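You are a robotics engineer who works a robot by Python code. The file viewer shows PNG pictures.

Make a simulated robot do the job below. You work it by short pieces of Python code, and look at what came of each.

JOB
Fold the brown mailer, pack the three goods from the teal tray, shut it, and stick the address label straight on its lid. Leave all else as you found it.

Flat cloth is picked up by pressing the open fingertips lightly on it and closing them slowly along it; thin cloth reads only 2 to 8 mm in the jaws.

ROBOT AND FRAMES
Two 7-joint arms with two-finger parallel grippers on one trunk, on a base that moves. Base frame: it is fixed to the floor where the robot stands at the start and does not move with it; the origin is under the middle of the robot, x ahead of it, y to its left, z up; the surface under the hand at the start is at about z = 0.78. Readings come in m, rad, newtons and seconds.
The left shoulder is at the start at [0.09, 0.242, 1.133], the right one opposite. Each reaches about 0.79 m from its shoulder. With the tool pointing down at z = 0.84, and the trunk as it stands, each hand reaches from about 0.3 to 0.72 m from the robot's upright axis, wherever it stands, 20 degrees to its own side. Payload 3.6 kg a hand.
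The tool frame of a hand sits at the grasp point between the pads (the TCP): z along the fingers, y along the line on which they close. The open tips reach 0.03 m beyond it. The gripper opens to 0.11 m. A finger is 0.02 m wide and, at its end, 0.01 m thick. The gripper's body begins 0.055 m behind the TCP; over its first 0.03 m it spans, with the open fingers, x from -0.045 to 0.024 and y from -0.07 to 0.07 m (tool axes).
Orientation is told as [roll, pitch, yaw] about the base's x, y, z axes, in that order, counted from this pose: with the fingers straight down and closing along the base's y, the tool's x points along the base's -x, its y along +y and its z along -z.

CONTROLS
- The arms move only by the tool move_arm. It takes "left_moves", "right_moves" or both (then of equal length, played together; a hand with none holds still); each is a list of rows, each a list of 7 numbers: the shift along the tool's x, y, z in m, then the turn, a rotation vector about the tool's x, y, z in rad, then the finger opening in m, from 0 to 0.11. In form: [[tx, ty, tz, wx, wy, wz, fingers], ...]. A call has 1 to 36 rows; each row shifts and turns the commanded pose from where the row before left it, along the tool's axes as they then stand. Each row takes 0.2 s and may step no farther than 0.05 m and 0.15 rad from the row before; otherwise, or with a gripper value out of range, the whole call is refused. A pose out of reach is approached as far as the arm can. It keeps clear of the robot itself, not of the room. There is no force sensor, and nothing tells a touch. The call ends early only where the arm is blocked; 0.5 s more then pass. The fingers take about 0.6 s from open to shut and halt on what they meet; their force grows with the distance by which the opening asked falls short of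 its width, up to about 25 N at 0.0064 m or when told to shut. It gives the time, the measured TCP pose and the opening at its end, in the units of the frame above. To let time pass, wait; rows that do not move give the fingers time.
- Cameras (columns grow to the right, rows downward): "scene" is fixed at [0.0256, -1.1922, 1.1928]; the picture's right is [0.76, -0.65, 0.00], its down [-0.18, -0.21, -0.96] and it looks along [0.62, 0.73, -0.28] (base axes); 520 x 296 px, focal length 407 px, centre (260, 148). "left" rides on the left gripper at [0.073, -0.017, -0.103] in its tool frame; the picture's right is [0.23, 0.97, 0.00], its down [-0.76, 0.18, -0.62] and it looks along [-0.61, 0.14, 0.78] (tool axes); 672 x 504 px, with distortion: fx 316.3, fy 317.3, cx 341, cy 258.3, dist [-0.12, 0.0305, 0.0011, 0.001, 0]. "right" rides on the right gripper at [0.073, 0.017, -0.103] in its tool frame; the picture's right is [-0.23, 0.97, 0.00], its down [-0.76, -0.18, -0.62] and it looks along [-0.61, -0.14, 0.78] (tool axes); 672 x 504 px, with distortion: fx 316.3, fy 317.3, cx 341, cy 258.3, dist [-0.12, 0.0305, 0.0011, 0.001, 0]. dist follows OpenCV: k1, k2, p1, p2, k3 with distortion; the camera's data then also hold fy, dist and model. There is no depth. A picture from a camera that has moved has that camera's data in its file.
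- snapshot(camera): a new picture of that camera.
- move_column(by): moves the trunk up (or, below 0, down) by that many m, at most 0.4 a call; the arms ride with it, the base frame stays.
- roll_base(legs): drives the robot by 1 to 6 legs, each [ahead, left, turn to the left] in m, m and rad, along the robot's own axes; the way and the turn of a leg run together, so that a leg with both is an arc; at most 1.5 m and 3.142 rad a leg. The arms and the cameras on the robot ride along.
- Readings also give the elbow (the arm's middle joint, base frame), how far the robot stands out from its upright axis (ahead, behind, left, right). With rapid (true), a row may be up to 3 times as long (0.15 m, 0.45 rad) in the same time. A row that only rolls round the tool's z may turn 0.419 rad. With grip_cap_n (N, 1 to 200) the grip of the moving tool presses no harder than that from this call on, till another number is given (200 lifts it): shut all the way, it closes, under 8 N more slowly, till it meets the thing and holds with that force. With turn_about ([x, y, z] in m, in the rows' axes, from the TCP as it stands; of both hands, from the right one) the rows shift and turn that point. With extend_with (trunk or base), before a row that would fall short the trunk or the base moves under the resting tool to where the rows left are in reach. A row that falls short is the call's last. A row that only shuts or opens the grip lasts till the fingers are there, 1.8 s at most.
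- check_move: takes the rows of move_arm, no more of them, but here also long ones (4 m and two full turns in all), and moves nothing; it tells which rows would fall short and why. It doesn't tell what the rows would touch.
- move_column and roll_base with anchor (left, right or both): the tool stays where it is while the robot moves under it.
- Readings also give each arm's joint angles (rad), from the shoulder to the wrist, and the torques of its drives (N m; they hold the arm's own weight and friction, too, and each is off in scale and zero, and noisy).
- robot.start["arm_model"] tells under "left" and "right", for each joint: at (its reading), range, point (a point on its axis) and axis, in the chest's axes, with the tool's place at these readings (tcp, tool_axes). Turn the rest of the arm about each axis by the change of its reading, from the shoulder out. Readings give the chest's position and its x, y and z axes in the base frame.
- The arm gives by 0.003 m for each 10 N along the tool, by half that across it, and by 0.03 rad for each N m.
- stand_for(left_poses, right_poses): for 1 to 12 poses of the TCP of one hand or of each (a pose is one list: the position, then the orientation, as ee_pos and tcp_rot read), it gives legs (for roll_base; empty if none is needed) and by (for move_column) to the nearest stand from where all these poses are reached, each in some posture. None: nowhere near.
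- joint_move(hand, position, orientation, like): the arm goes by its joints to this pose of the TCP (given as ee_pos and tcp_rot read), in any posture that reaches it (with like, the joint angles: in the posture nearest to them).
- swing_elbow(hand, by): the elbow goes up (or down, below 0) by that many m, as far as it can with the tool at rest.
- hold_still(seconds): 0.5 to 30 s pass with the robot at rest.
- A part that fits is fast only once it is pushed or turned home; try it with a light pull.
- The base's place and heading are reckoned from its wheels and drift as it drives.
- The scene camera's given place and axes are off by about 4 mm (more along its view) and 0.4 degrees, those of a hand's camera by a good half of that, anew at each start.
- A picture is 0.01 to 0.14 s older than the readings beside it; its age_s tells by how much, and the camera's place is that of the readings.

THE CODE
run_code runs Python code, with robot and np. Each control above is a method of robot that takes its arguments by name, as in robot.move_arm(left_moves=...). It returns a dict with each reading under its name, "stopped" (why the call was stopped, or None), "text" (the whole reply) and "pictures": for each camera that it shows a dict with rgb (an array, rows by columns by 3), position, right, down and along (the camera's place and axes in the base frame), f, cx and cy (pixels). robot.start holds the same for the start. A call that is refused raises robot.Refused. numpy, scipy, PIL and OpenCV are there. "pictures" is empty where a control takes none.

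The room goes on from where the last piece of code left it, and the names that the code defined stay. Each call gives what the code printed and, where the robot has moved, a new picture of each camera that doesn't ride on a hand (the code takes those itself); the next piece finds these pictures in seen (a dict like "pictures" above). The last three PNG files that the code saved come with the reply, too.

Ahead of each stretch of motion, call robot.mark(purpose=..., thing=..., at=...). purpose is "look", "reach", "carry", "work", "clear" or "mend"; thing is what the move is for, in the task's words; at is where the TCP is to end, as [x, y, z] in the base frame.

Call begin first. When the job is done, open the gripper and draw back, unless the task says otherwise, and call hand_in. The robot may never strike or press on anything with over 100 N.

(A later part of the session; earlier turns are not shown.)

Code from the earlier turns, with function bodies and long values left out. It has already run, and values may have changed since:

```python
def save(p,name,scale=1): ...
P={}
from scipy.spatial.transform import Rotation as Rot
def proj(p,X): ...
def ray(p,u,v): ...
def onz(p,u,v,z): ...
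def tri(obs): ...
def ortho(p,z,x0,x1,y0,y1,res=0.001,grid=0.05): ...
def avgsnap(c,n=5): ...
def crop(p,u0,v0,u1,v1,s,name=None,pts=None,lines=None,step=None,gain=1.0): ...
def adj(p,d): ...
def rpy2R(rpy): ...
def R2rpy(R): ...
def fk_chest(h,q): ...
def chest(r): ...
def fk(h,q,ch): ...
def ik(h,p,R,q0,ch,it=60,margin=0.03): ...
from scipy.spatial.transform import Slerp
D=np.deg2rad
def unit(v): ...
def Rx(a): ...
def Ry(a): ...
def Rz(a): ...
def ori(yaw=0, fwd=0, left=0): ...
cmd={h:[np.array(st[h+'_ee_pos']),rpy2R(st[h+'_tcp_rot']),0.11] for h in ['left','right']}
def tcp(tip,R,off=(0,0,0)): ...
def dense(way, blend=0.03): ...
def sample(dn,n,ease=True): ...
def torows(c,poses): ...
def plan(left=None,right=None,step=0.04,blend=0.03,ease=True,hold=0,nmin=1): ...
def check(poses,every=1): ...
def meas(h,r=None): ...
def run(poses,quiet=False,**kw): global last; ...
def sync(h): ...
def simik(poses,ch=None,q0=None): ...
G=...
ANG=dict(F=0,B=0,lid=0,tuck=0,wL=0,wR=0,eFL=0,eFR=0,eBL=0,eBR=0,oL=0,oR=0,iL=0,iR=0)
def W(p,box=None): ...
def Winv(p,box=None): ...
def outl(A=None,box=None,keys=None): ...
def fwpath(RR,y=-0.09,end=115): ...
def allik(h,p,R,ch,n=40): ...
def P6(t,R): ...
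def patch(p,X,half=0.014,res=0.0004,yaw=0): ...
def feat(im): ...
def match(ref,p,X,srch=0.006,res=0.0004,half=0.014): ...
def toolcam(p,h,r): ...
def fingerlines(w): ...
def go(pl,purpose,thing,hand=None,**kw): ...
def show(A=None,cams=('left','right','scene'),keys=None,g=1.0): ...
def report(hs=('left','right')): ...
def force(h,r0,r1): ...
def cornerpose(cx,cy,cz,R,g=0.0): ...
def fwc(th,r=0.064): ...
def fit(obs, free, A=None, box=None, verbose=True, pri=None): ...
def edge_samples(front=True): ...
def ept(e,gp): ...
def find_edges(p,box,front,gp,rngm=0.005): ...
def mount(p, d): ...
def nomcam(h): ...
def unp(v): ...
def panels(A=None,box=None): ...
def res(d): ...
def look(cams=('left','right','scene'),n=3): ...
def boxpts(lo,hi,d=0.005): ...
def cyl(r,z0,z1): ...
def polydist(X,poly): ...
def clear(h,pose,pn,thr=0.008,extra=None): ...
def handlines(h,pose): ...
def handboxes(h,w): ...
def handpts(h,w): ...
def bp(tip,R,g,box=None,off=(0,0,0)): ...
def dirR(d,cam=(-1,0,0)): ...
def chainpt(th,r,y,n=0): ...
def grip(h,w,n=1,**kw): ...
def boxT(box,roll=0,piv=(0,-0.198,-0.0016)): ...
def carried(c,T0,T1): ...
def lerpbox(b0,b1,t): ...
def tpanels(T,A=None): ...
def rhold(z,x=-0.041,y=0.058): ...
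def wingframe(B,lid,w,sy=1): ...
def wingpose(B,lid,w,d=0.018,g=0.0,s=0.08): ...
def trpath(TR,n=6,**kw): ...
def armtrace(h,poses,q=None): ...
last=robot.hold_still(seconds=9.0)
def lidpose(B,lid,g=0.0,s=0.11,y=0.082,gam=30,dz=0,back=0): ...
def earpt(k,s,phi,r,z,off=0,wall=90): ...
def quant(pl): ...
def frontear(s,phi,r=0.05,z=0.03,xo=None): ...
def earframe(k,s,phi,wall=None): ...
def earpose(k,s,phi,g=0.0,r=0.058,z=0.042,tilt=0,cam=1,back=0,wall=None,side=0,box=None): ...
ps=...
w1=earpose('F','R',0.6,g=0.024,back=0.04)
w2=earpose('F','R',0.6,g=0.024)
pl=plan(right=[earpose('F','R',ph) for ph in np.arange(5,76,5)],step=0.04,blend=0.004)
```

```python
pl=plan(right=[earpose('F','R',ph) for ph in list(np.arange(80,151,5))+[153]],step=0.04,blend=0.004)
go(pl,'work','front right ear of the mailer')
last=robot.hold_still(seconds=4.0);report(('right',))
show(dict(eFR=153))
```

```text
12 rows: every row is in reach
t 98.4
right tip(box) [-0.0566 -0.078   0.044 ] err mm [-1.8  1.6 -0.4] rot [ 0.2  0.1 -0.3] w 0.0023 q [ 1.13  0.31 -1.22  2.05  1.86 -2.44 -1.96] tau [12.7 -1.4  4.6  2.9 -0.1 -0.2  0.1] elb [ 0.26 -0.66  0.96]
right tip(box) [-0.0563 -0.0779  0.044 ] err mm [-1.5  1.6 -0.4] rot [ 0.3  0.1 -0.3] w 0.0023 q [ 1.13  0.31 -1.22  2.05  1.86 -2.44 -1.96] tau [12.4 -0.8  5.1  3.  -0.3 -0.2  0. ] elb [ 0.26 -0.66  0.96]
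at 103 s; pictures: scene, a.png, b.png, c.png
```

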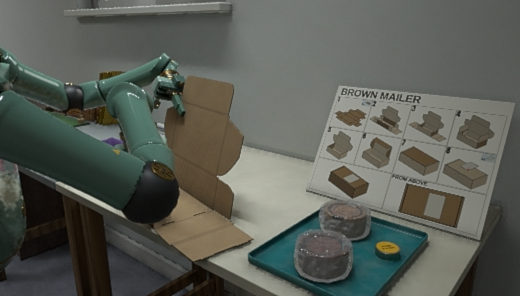

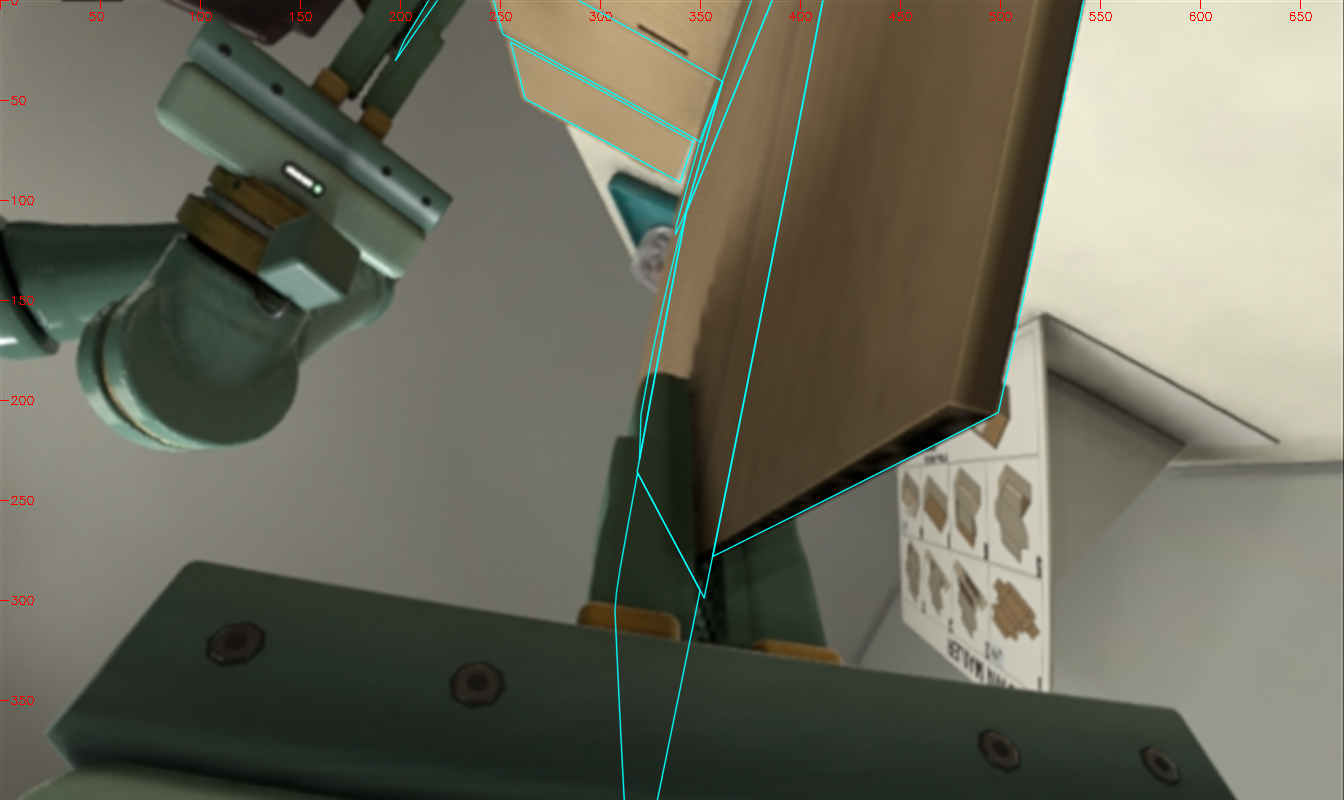

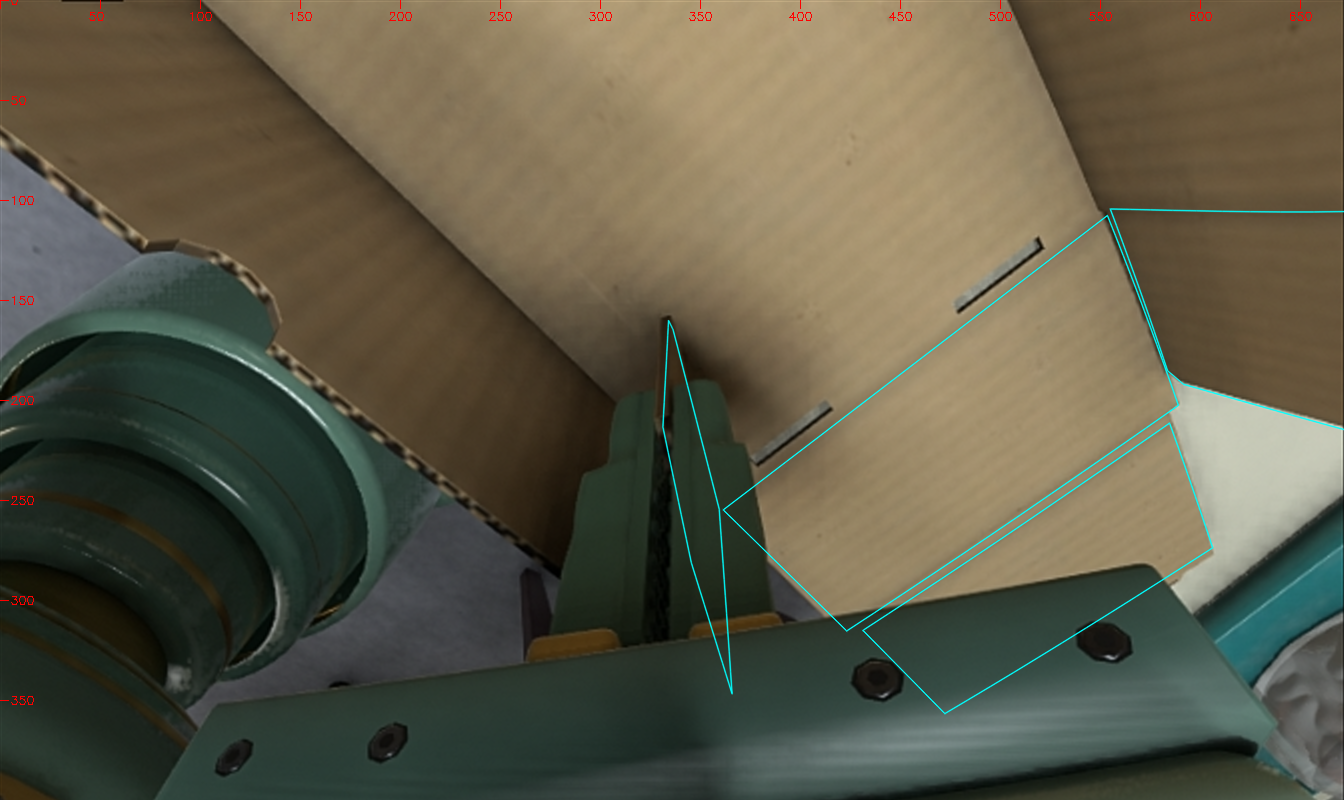

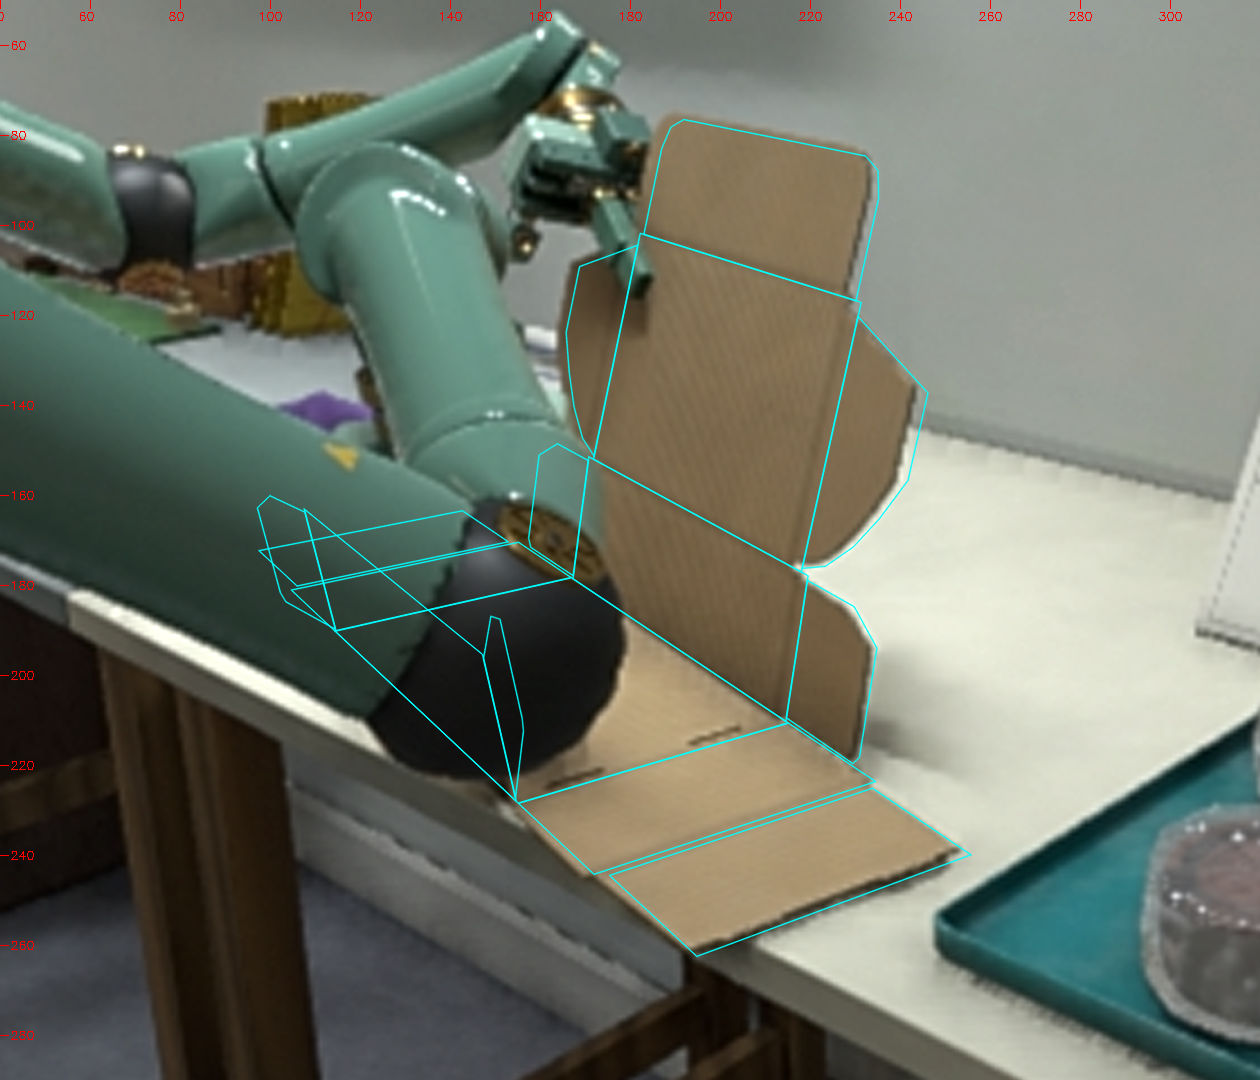

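```python
pl=quant(plan(right=[earpose('F','R',ph,g=float(np.interp(ph,[88,112],[0.034,0.0]))) for ph in list(np.arange(148,87,-5))],step=0.04,blend=0.004))
go(pl,'clear','front right ear of the mailer')
show(dict(eFR=88))
```

```text
10 rows: every row is in reach
t 105.0
right tip(box) [-0.0236 -0.133   0.0483] err mm [-0.4  0.2 -0.4] rot [ 0.1 -0.1  0. ] w 0.0337 q [ 1.2   0.47 -1.21  2.02  1.82 -2.26 -1.08] tau [13.   1.   5.9  2.5 -0.2 -0.   0.1] elb [ 0.25 -0.71  0.98]
at 105 s; pictures: scene, a.png, b.png, c.png
```

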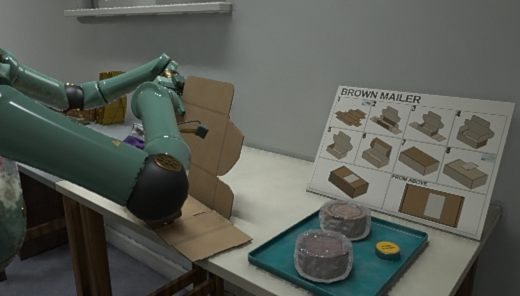

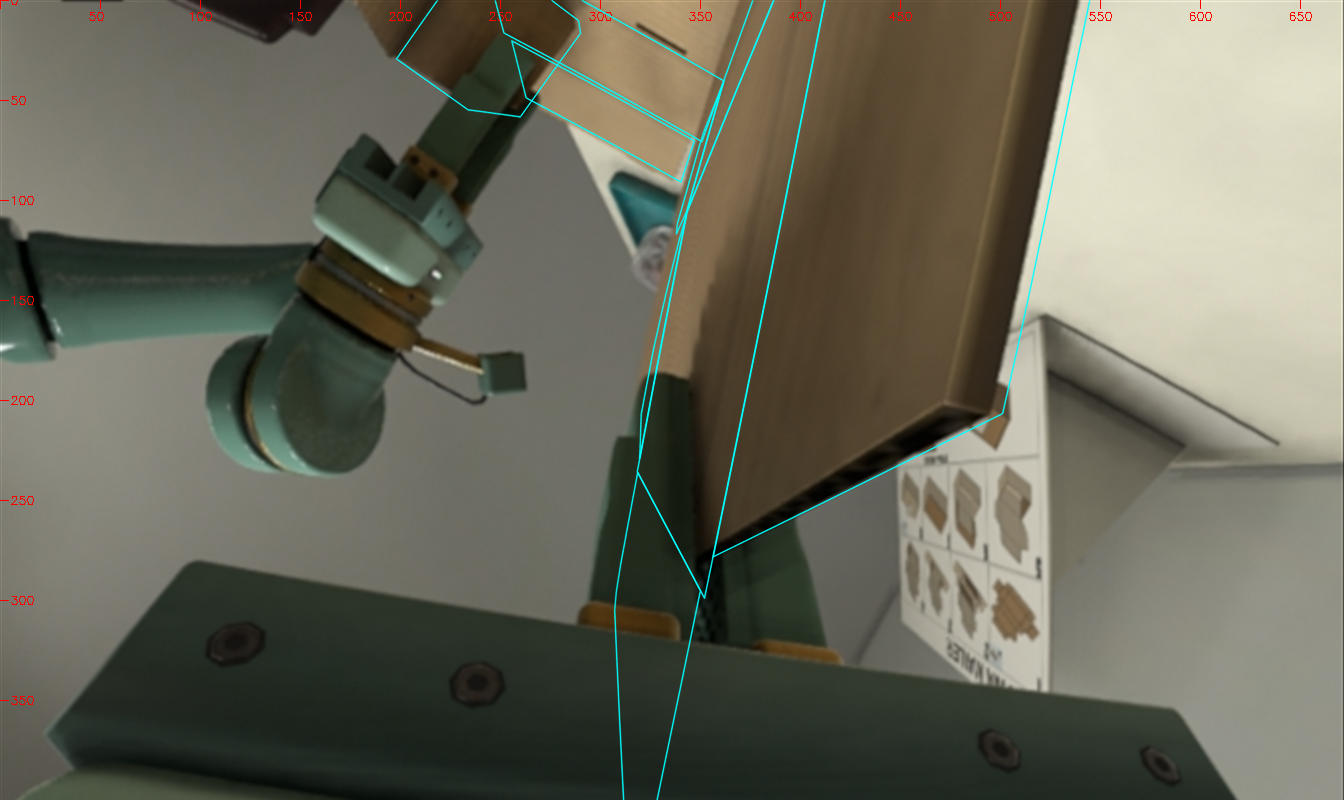

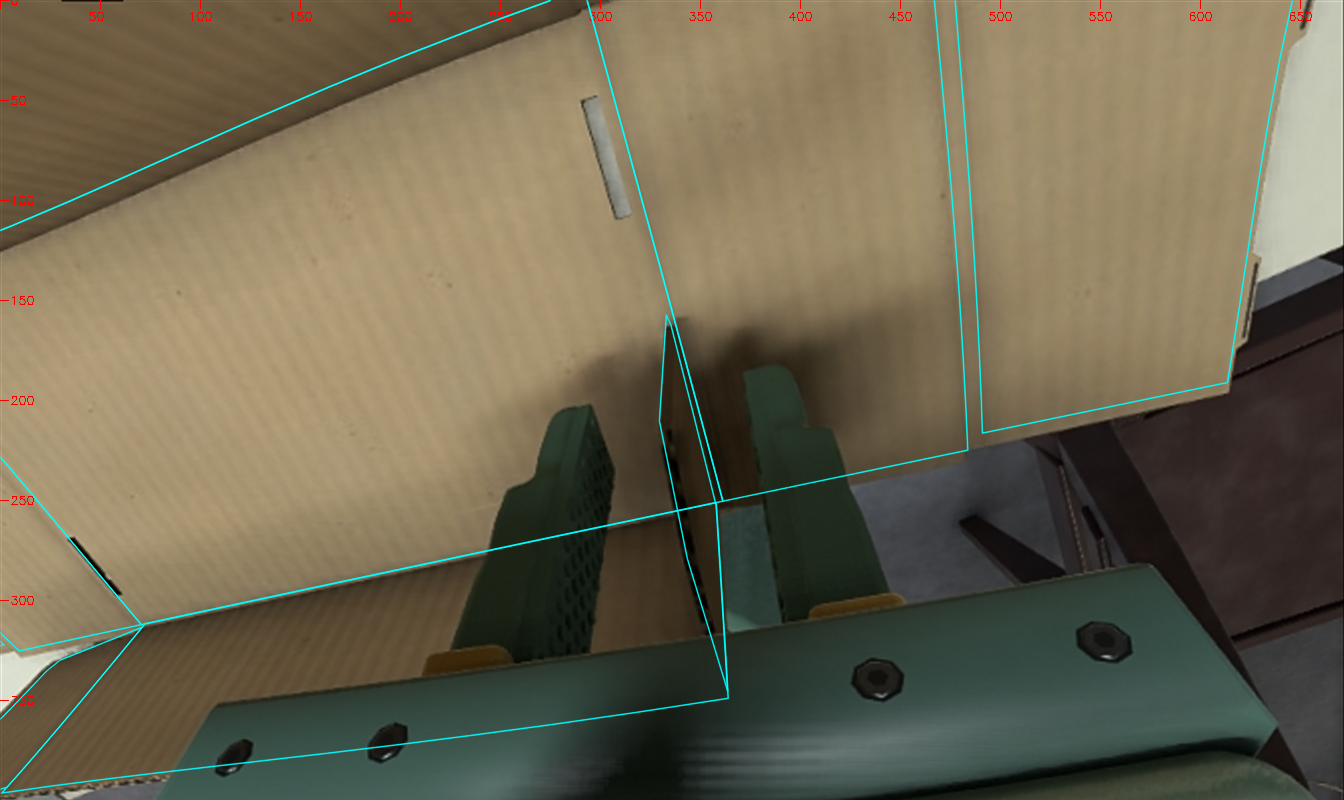

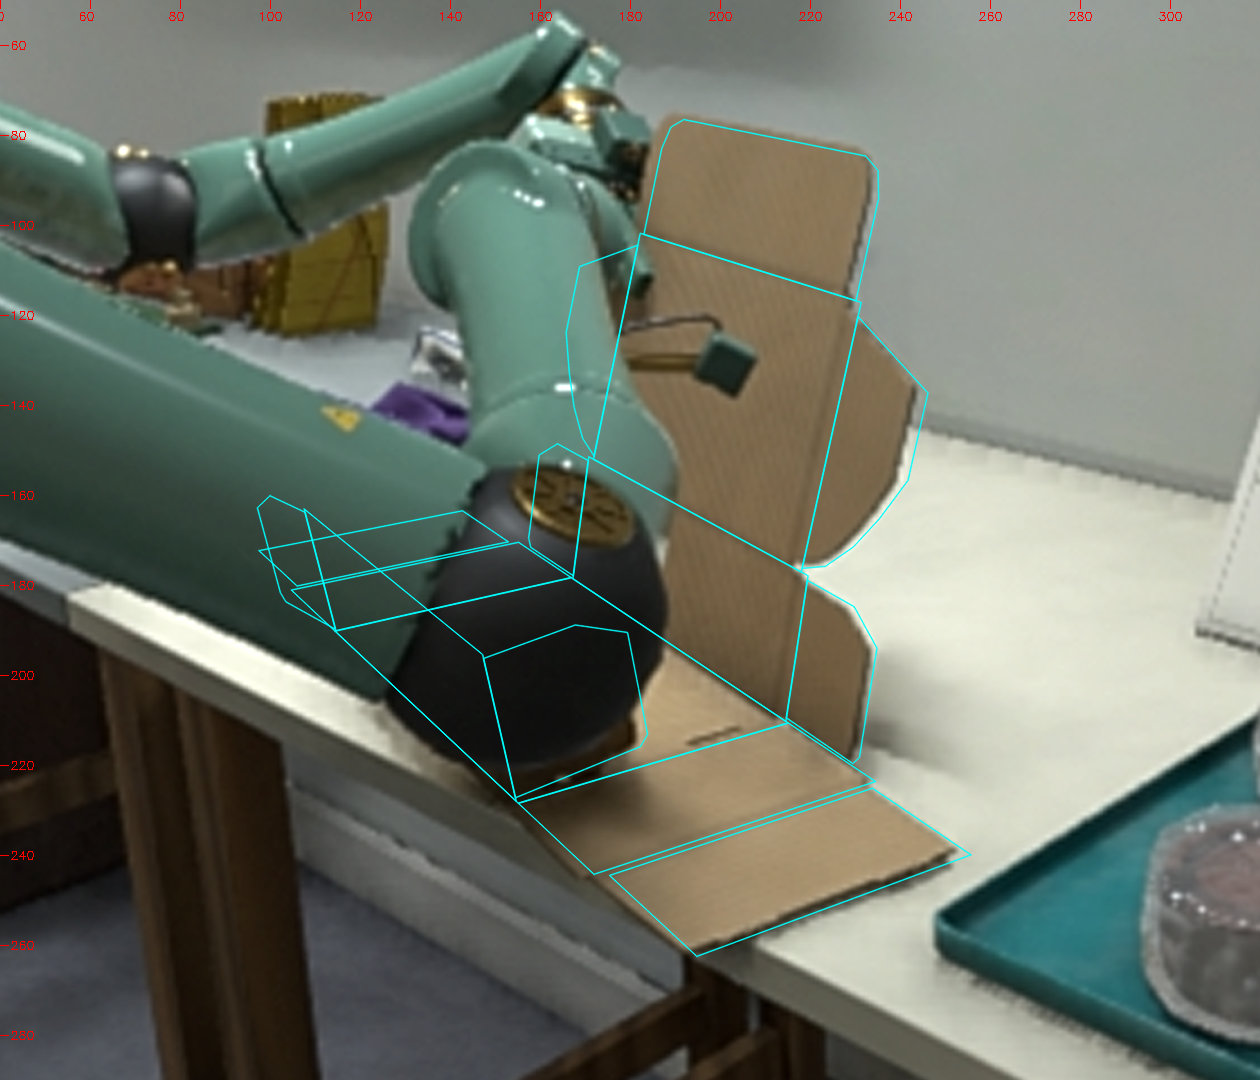

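```python
Rp=P['right']
crop(Rp,280,20,420,330,3.5,'a.png',gain=1.2);crop(Rp,440,0,672,260,4,'b.png',gain=1.1)
RNG=np.array(robot.start['arm_model']['right']['range'])
def swivel_scan(h,pose,q0,n=24):
    # follow the self-motion both ways from q0, report solutions inside the limits
    ch=chest(last);p,R=pose[:2];out=[]
    q,e=ik(h,p,R,np.array(q0),ch)
    if e>1e-3: return out
    out.append(q)
    for sgn in (1,-1):
        qq=q.copy();prev=None
        for i in range(n):
            pp,RR_,pts,axs=fk(h,qq,ch);J=np.vstack([np.cross(axs,pp-pts).T,np.array(axs).T]);nv=np.linalg.svd(J)[2][-1]
            if prev is None: nv=nv*np.sign(nv[0] if abs(nv[0])>0.1 else nv[2])*sgn
            elif nv@prev<0: nv=-nv
            prev=nv;q2,e=ik(h,p,R,qq+0.12*nv,ch)
            if e>5e-4 or np.linalg.norm(q2-qq)<0.03: break
            qq=q2;out.append(qq) if sgn>0 else out.insert(0,qq)
    return out
qn=np.array(last['right_joint angles'])
for cam,tilt in ((1,35),(-1,42)):
    q=qn.copy()
    if cam>0: q[6]=1.5
    q=ik('right',*earpose('B','R',75,r=0.055,z=0.046,tilt=tilt,cam=cam)[:2],q,chest(last))[0]
    for ph in (0,20,75,130,145,153):
        qq=q.copy()
        for p2 in np.linspace(75,ph,8): qq,e=ik('right',*earpose('B','R',p2,r=0.055,z=0.046,tilt=tilt,cam=cam)[:2],qq,chest(last))
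        sol=swivel_scan('right',earpose('B','R',ph,r=0.055,z=0.046,tilt=tilt,cam=cam),qq)
        print(cam,ph,'e',round(e,4),len(sol),[ (s_.round(2).tolist(),fk('right',s_,chest(last))[2][3].round(2).tolist()) for s_ in (sol[0],sol[-1])] if sol else qq.round(2))
```

```text
1 0 e 0.0001 26 [([1.0, 0.05, -0.1, 1.12, 2.07, -2.83, -0.03], [0.27, -0.61, 0.94]), ([1.74, 0.49, -2.0, 1.12, 2.83, -1.36, -0.97], [0.29, -0.72, 1.11])]
1 20 e 0.0 35 [([0.8, 0.02, -0.03, 1.51, 1.96, -2.83, 0.32], [0.23, -0.59, 0.89]), ([2.03, 0.53, -2.39, 1.51, 2.83, -0.79, -0.85], [0.27, -0.74, 1.18])]
1 75 e 0.0 39 [([0.47, -0.37, -0.13, 2.04, 0.85, -2.57, 0.7], [0.16, -0.45, 0.86]), ([2.29, 0.26, -2.54, 2.04, 1.21, -0.58, 1.78], [0.29, -0.66, 1.26])]
1 130 e 0.0 22 [([1.3, 0.1, -1.36, 1.63, 1.85, -2.7, 2.97], [0.31, -0.6, 1.0]), ([2.3, -0.33, -2.53, 1.63, 2.15, -1.03, 2.41], [0.31, -0.48, 1.26])]
1 145 e 0.0 13 [([1.69, -0.04, -1.82, 1.38, 2.0, -2.17, 2.97], [0.34, -0.57, 1.1]), ([2.18, -0.37, -2.5, 1.38, 2.37, -1.32, 2.55], [0.32, -0.47, 1.22])]
1 153 e 0.0001 9 [([1.77, -0.15, -1.97, 1.22, 2.13, -2.06, 2.97], [0.35, -0.53, 1.12]), ([2.08, -0.37, -2.46, 1.22, 2.44, -1.52, 2.67], [0.33, -0.47, 1.2])]
-1 0 e 0.0312 0 [ 0.94  0.11 -0.13  1.24  2.25 -2.83 -2.97]
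-1 20 e 0.0 3 [([0.76, 0.01, 0.04, 1.53, 1.9, -2.69, -2.97], [0.22, -0.59, 0.88]), ([0.77, -0.05, 0.11, 1.53, 1.94, -2.83, -2.9], [0.22, -0.57, 0.88])]
-1 75 e 0.0 40 [([0.38, -0.37, -0.13, 2.12, 0.71, -2.32, -2.64], [0.14, -0.44, 0.85]), ([2.25, 0.31, -2.53, 2.12, 0.88, -0.69, -1.04], [0.29, -0.68, 1.25])]
-1 130 e 0.0001 22 [([1.28, 0.08, -1.41, 1.66, 1.84, -2.83, -0.04], [0.31, -0.6, 0.99]), ([2.29, -0.37, -2.52, 1.66, 2.03, -1.12, -0.54], [0.31, -0.47, 1.25])]
-1 145 e 0.0001 18 [([1.39, -0.06, -1.51, 1.38, 2.02, -2.83, 0.19], [0.32, -0.56, 1.02]), ([2.11, -0.37, -2.44, 1.38, 2.25, -1.49, -0.41], [0.33, -0.47, 1.21])]
-1 153 e 0.0002 16 [([1.42, -0.14, -1.53, 1.2, 2.07, -2.83, 0.26], [0.33, -0.53, 1.03]), ([2.0, -0.37, -2.38, 1.2, 2.32, -1.71, -0.31], [0.33, -0.47, 1.18])]
at 105 s; pictures: a.png, b.png
```

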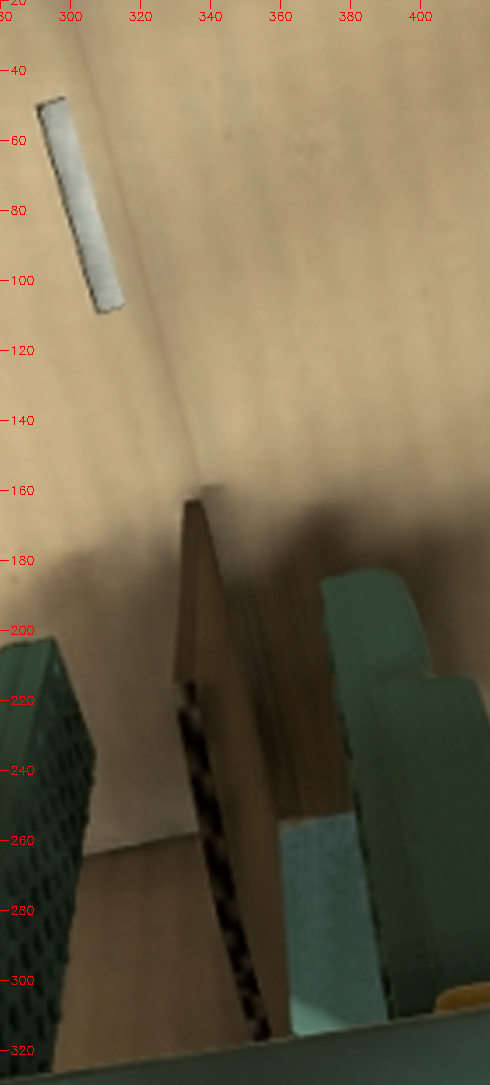

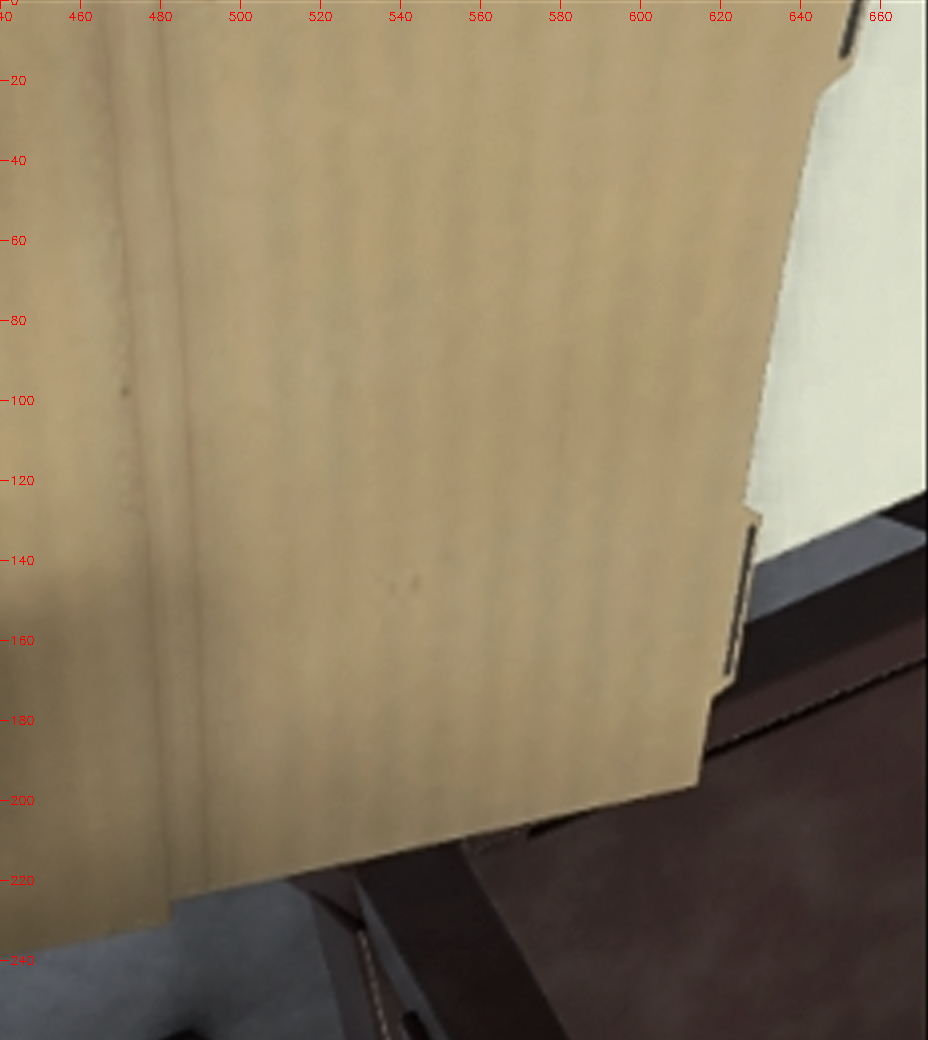

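```python
obs=[(Rp,('iR',1),614.3,196.3),(Rp,('oR',1),483.5,229.7),(Rp,(0.0543,-0.1268,0),290.5,50),(Rp,(0.0237,-0.1268,0),307.5,109.5),(Rp,(0.0543,-0.1313,0),298.5,47.5),(Rp,(0.0237,-0.1313,0),315.5,107),
(Rp,('eFR',2),335,162.5),(Rp,('eFR',3),332.5,215),(Rp,('eFR',4,5),353,310),(Rp,('base',1,2),150,67),(Rp,('base',0,3),200,290)]
a_,b_=fit(obs,['x','y','yaw','F','eFR'],dict(eFR=85))
BOX=b_;ANG.update(eFR=a_['eFR'],F=a_['F'])
ANG['B']=float(np.rad2deg(np.arccos((0.5368-BOX['c'][0]-0.075)/0.08)));ANG['lid']=74-ANG['B'];print(ANG)
EB=dict(r=0.055,z=0.046,tilt=35,cam=1)
w0=earpose('F','R',88,g=0.034,back=0.05)
w1=earpose('B','R',1,g=0.026,back=0.06,**EB)
wm=bp([0.0,-0.2,0.11],Slerp([0,1],Rot.from_matrix([Rz(-BOX['yaw'])@w0[1],Rz(-BOX['yaw'])@w1[1]]))(0.6).as_matrix(),0.03)
w2=earpose('B','R',1,g=0.026,**EB)
pl=quant(plan(right=[w0,wm,w1,w2],step=0.04,blend=0.025))
pn=panels()
for i,q in enumerate(pl['right']): print(i,Winv(q[0]+0.03*q[1][:,2]).round(3),round(q[2],3),clear('right',q,pn,0.010))
phs=list(range(10,151,10))+[155]
sw=[earpose('B','R',ph,wall=float(np.interp(ph,[0,80],[ANG['B'],86])),**EB) for ph in phs]
for ph,q in zip(phs,sw):
    B_=float(np.interp(ph,[0,80],[ANG['B'],86]));pn=panels(dict(B=B_,lid=float(np.interp(ph,[30,130],[ANG['lid'],-28])),eBR=ph));pn.pop('eBR');print(ph,clear('right',(q[0],q[1],0.003),pn,0.012))
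check(dict(right=pl['right'][::2]+[w2]+sw))
```

```text
c [ 0.4403 -0.3284  0.784 ] yaw -3.08 {'F': np.float64(83.4), 'eFR': np.float64(87.0)} res [[-1.4, -2.6], [0.2, -0.9], [0.3, 2.2], [1.0, 1.0], [0.3, 2.0], [0.6, 1.1], [0.3, 0.8], [-0.3, -0.1], [0.4, 0.0], [-5.3, 0.0], [1.0, 0.0]]
{'F': np.float64(83.35192902102158), 'B': 74.41776153053164, 'lid': -0.4177615305316351, 'tuck': 0, 'wL': 0, 'wR': 0, 'eFL': -8, 'eFR': np.float64(87.01762114280444), 'eBL': 0, 'eBR': 1, 'oL': 0, 'oR': 0, 'iL': 0, 'iR': 0}
0 [-0.023 -0.134  0.069] 0.034 {}
1 [-0.027 -0.136  0.097] 0.034 {}
2 [-0.024 -0.144  0.099] 0.034 {}
3 [-0.021 -0.153  0.1  ] 0.034 {}
4 [-0.018 -0.161  0.101] 0.034 {}
5 [-0.015 -0.169  0.103] 0.034 {}
6 [-0.012 -0.176  0.105] 0.034 {}
7 [-0.008 -0.184  0.106] 0.034 {}
8 [-0.004 -0.192  0.108] 0.031 {}
9 [ 0.001 -0.199  0.109] 0.031 {}
10 [ 0.015 -0.203  0.107] 0.031 {}
11 [ 0.032 -0.207  0.104] 0.026 {}
12 [ 0.049 -0.21   0.1  ] 0.026 {'body-wR': 5}
13 [ 0.067 -0.214  0.097] 0.026 {}
14 [ 0.085 -0.218  0.094] 0.026 {}
15 [ 0.096 -0.214  0.082] 0.026 {}
16 [ 0.09  -0.196  0.057] 0.026 {}
17 [ 0.086 -0.186  0.044] 0.026 {'body-wR': 6}
10 {'body-wR': 6}
20 {'body-wR': 9}
30 {}
40 {}
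50 {}
60 {}
70 {}
80 {'fP-eFR': 8}
90 {'fP-eFR': 10, 'fM-eFR': 9}
100 {'fM-eFR': 8}
110 {}
120 {}
130 {}
140 {}
150 {'body-lid': 11}
155 {'fP-B': 9, 'body-lid': 4}
26 rows: every row is in reach
at 105 s; pictures: scene
```

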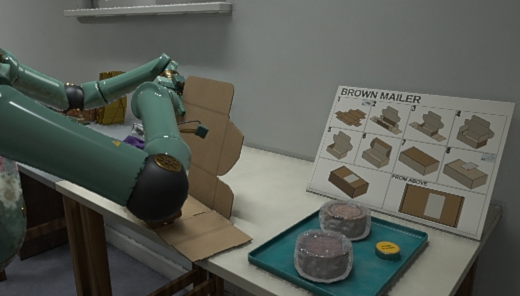

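```python
EB=dict(r=0.055,z=0.046,tilt=37,cam=1)
ANG.update(B=75.5,lid=-1.5)
w0=earpose('F','R',87,g=0.034,back=0.048)
w1=earpose('B','R',1,g=0.028,back=0.066,**EB)
wm=bp([0.012,-0.222,0.105],Slerp([0,1],Rot.from_matrix([Rz(-BOX['yaw'])@w0[1],Rz(-BOX['yaw'])@w1[1]]))(0.7).as_matrix(),0.028)
w2=earpose('B','R',1,g=0.028,back=0.04,**EB)
pl=quant(plan(right=[w0,wm,w1,w2],step=0.04,blend=0.02))
pn=panels()
for i,q in enumerate(pl['right']): print(i,Winv(q[0]+0.03*q[1][:,2]).round(3),round(q[2],3),clear('right',q,pn,0.010))
go(pl,'reach','back right ear of the mailer')
show()
```

```text
0 [-0.023 -0.134  0.07 ] 0.034 {}
1 [-0.027 -0.138  0.095] 0.034 {}
2 [-0.023 -0.147  0.096] 0.034 {}
3 [-0.019 -0.157  0.097] 0.034 {}
4 [-0.016 -0.166  0.098] 0.034 {}
5 [-0.012 -0.175  0.098] 0.034 {}
6 [-0.008 -0.184  0.099] 0.028 {}
7 [-0.004 -0.193  0.101] 0.028 {}
8 [ 0.001 -0.201  0.102] 0.028 {}
9 [ 0.005 -0.21   0.103] 0.028 {}
10 [ 0.01  -0.219  0.104] 0.028 {}
11 [ 0.024 -0.223  0.104] 0.028 {}
12 [ 0.045 -0.223  0.101] 0.028 {}
13 [ 0.065 -0.224  0.099] 0.028 {}
14 [ 0.086 -0.225  0.097] 0.028 {}
15 [ 0.096 -0.22   0.087] 0.028 {}
16 [ 0.093 -0.21   0.075] 0.028 {}
17 rows: every row is in reach
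t 108.8
right tip(box) [ 0.0911 -0.2105  0.0747] err mm [-2.  -0.2 -0.3] rot [0.  0.1 0.3] w 0.0282 q [ 1.39  0.5  -1.16  1.04  2.48 -1.93 -0.53] tau [17.9  2.2  5.6  2.7  0.6  0.3  0.2] elb [ 0.27 -0.72  1.04]
at 109 s; pictures: scene, a.png, b.png, c.png
```

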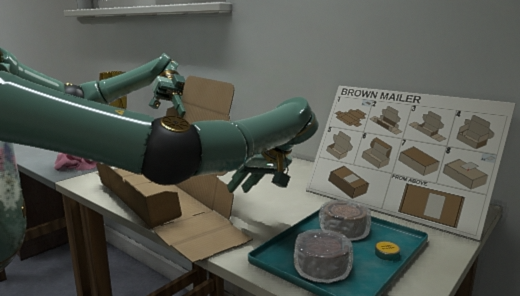

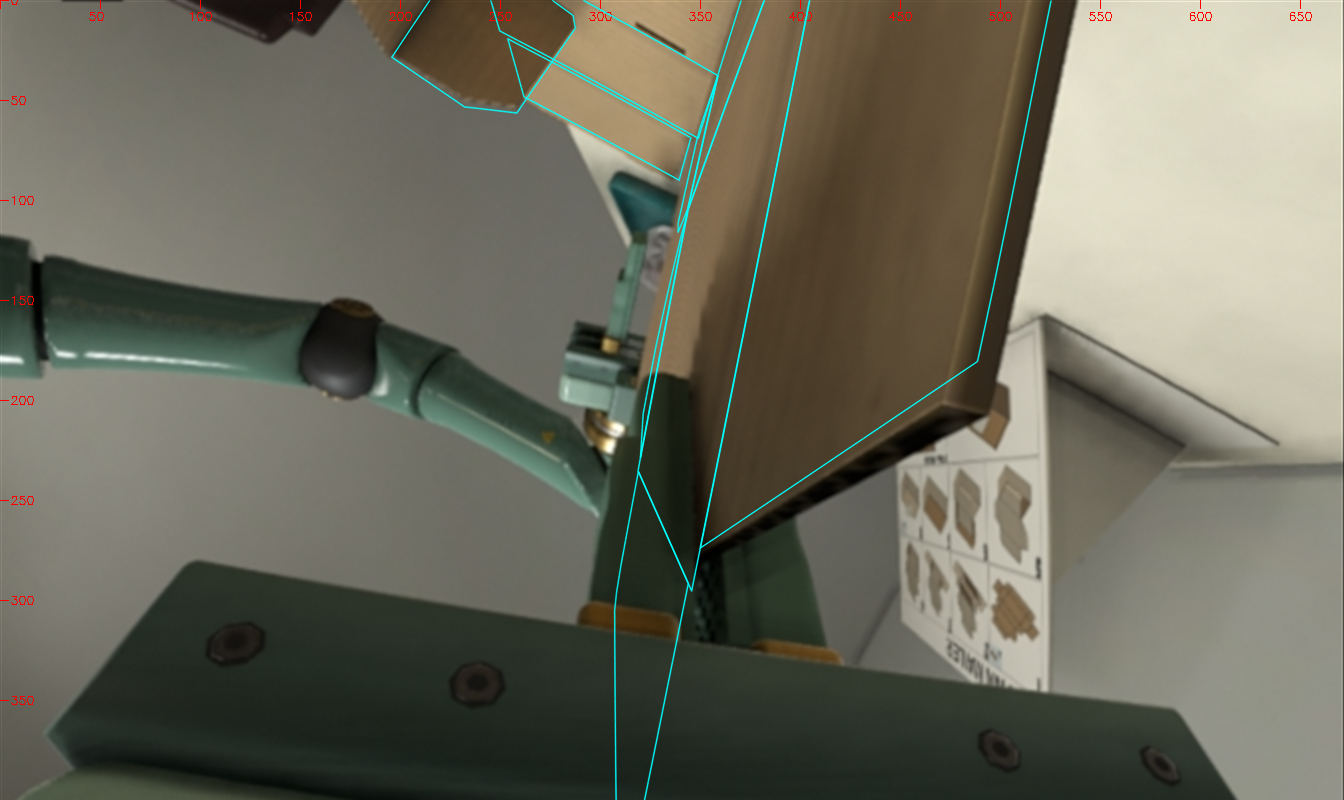

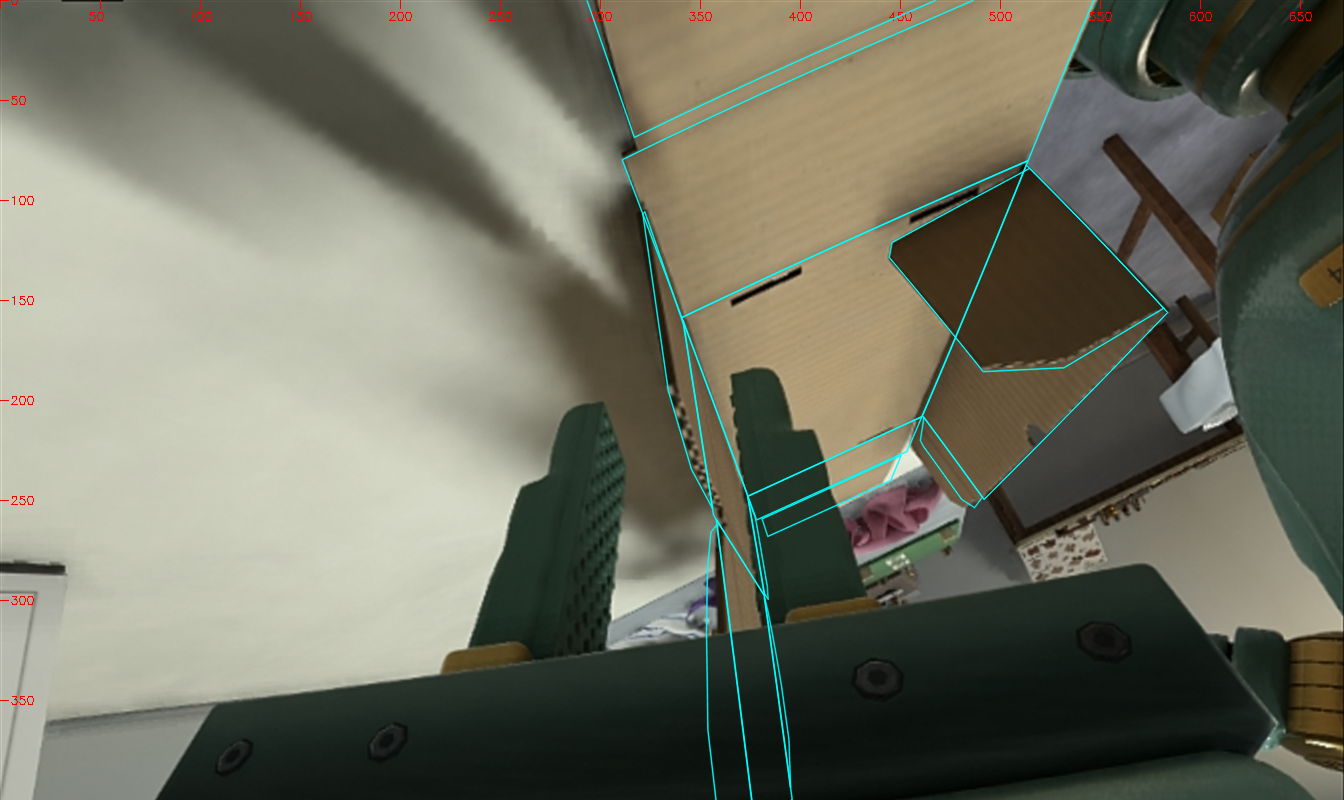

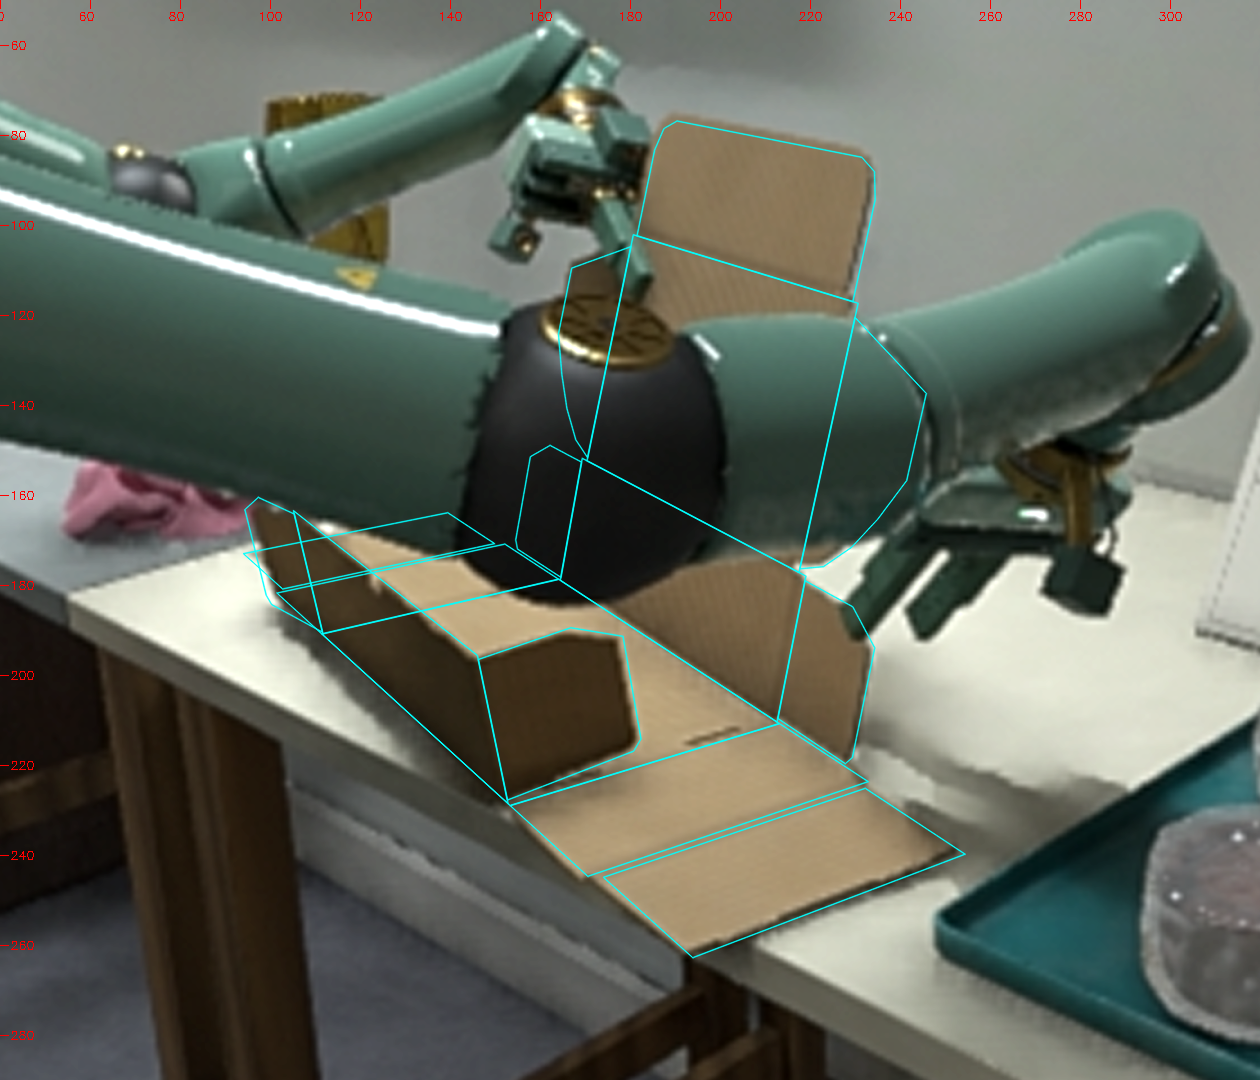

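```python
Rp=P['right']
crop(Rp,290,50,420,330,3.8,'a.png',gain=1.3);crop(Rp,420,60,600,270,5,'b.png',gain=1.3)
```

```text
at 109 s; pictures: a.png, b.png
```

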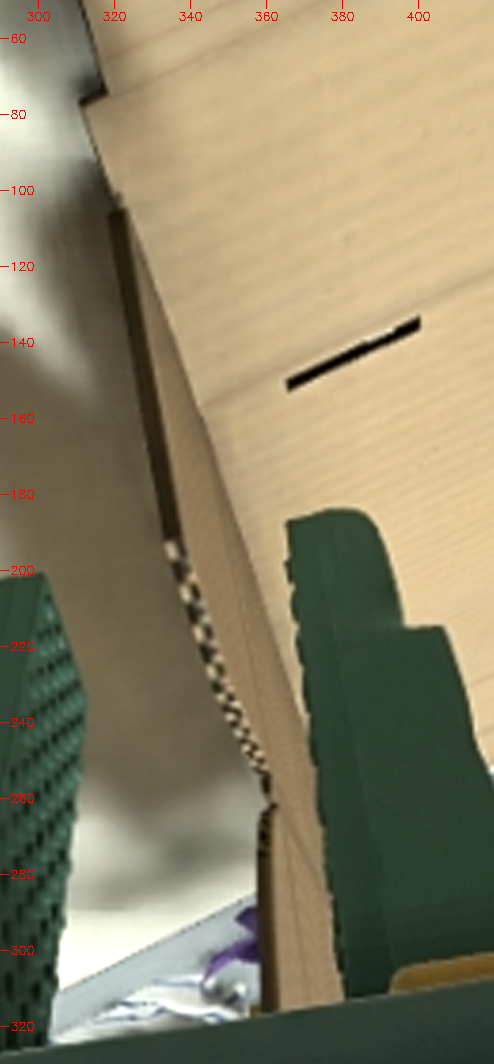

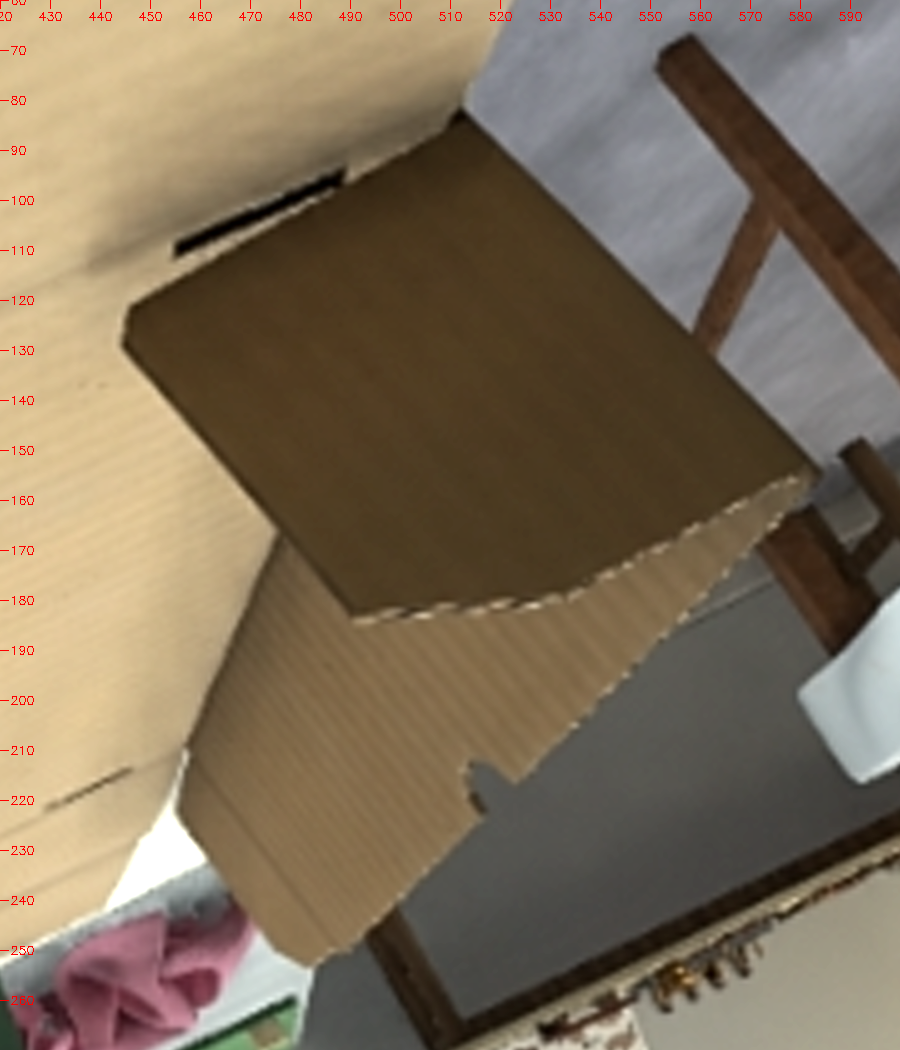

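```python
obs=[(Rp,('oR',2),311.3,77.5),(Rp,(0.0543,-0.1268,0),365.8,153),(Rp,(0.0237,-0.1268,0),400.5,136.5),(Rp,(-0.0237,-0.1268,0),455,111.5),(Rp,(-0.0543,-0.1268,0),489,96.5),
(Rp,('eBR',2),321.5,106),(Rp,('eBR',3),335.5,193),(Rp,('eBR',5),360,257),(Rp,('eFR',2),444.5,129),(Rp,('eFR',3),491,184),(Rp,('eFR',4),533,180),(Rp,('eFR',5),581.5,154.5),(Rp,('base',3),457.8,209.5),(Rp,('F',2),490,249.5),(Rp,('eFL',2),455.5,222),(Rp,('eFL',4),482.5,253.5),(Rp,(-0.0543,0.129,0),446.3,214)]
a_,b_=fit(obs,['x','y','yaw','F','B','eFR','eBR','eFL'])
a2,b2=fit(obs,['x','y','z','yaw','F','B','eFR','eBR','eFL'])
```

```text
c [ 0.4421 -0.3284  0.784 ] yaw -3.75 {'F': np.float64(83.1), 'B': np.float64(77.1), 'eFR': np.float64(85.5), 'eBR': np.float64(0.3), 'eFL': np.float64(-5.0)} res [[0.4, 0.4], [-0.4, -1.4], [-0.1, -0.9], [-0.9, 0.2], [-0.9, 0.5], [-0.9, -0.3], [0.8, 0.4], [-1.5, -3.8], [0.3, -1.6], [1.5, 0.7], [-0.4, 3.3], [-0.5, 0.0], [0.9, -0.3], [-0.2, 0.9], [2.0, 3.2], [1.2, 1.8], [0.9, -0.5]]
c [ 0.4421 -0.3283  0.7839] yaw -3.75 {'F': np.float64(83.0), 'B': np.float64(77.1), 'eFR': np.float64(85.5), 'eBR': np.float64(0.3), 'eFL': np.float64(-5.0)} res [[0.4, 0.4], [-0.4, -1.4], [-0.1, -0.9], [-0.9, 0.2], [-1.0, 0.5], [-0.9, -0.3], [0.8, 0.4], [-1.5, -3.9], [0.3, -1.6], [1.5, 0.7], [-0.5, 3.2], [-0.5, -0.0], [0.9, -0.3], [-0.2, 0.9], [2.0, 3.2], [1.2, 1.8], [0.9, -0.5]]
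at 109 s; pictures: none, as the robot has not moved
```

```python
BOX=b_;ANG.update(F=83.1,B=77.1,lid=-3.1,eFR=85.5,eBR=0.3,eFL=-4)
def lidT(B,lid,box=None):
    o=np.array([G['a'],0,-0.0013])+G['hb']*np.array([np.cos(D(B)),0,np.sin(D(B))]);L_=B+lid
    T=np.eye(4);T[:3,:3]=np.array([[np.cos(D(L_)),0,np.sin(D(L_))],[0,1,0],[-np.sin(D(L_)),0,np.cos(D(L_))]]).T;T[:3,3]=o
    return boxT(box or BOX)@T
cL0=tuple(cmd['left']);TL0=lidT(ANG['B'],ANG['lid'])
Bf=lambda ph:float(np.interp(ph,[0,80],[77.1,86]));Lf=lambda ph:float(np.interp(ph,[0,135],[-3.1,-29]))
pl=plan(right=[earpose('B','R',0.3,g=0.02,**EB)],step=0.02)
go(pl,'reach','back right ear of the mailer')
robot.mark(purpose='work',thing='back right ear of the mailer',at=[float(x) for x in cmd['right'][0]])
grip('right',0.0)
def sweep(phs,gf=lambda ph:0.0):
    return dict(left=[carried(cL0,TL0,lidT(Bf(ph),Lf(ph))) for ph in phs],right=[earpose('B','R',ph,g=gf(ph),wall=Bf(ph),**EB) for ph in phs])
def eased(a,b,dmax):
    n=int(np.ceil(abs(b-a)/dmax))+1
    while True:
        v=np.minimum(1,np.minimum((np.arange(n)+1)/2.0,(n-np.arange(n))/2.5)) if n>=4 else np.ones(n);u=np.cumsum(v)/v.sum()
        if np.abs(np.diff(np.r_[0,u])).max()*abs(b-a)<=dmax: return a+(b-a)*u
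        n+=1
pl=sweep(eased(0.3,70,8.2))
go(pl,'work','back right ear of the mailer')
show(dict(B=Bf(70),lid=Lf(70),eBR=70))
```

```text
2 rows: every row is in reach
t 109.6
right tip(box) [ 0.0823 -0.1873  0.0441] err mm [-2.9 -1.  -0.1] rot [ 0.2 -0.1 -0.3] w 0.0202 q [ 1.3   0.5  -1.14  1.12  2.37 -1.81 -0.57] tau [16.9  2.4  5.8  2.6  0.6  0.3  0.1] elb [ 0.26 -0.72  1.01]
t 110.1
right tip(box) [ 0.0825 -0.1881  0.0449] err mm [-2.7 -1.8  0.7] rot [ 0.1  0.  -0.3] w 0.0021 q [ 1.3   0.51 -1.14  1.13  2.37 -1.81 -0.56] tau [17.1  2.1  5.5  2.6  0.7  0.2  0.1] elb [ 0.26 -0.72  1.02]
10 rows: every row is in reach
t 112.5
left tip(box) [0.1236 0.0837 0.1876] err mm [ 1.1 -1.   0.9] rot [ 0.2 -1.   0. ] w 0.0025 q [ 1.09  0.7  -0.63  1.44  2.52 -1.75 -0.17] tau [18.   2.8  1.3  4.1  0.9  1.   0.1] elb [0.38 0.07 1.  ]
right tip(box) [ 0.0267 -0.1489  0.0513] err mm [-0.8  1.3  1.7] rot [ 0.   0.2 -0.3] w 0.0021 q [ 1.17  0.72 -1.29  2.16  1.18 -1.56  1.35] tau [12.3  1.3  6.2  3.3 -0.6  0.4 -0. ] elb [ 0.2  -0.76  1.  ]
at 112 s; pictures: scene, a.png, b.png, c.png
```

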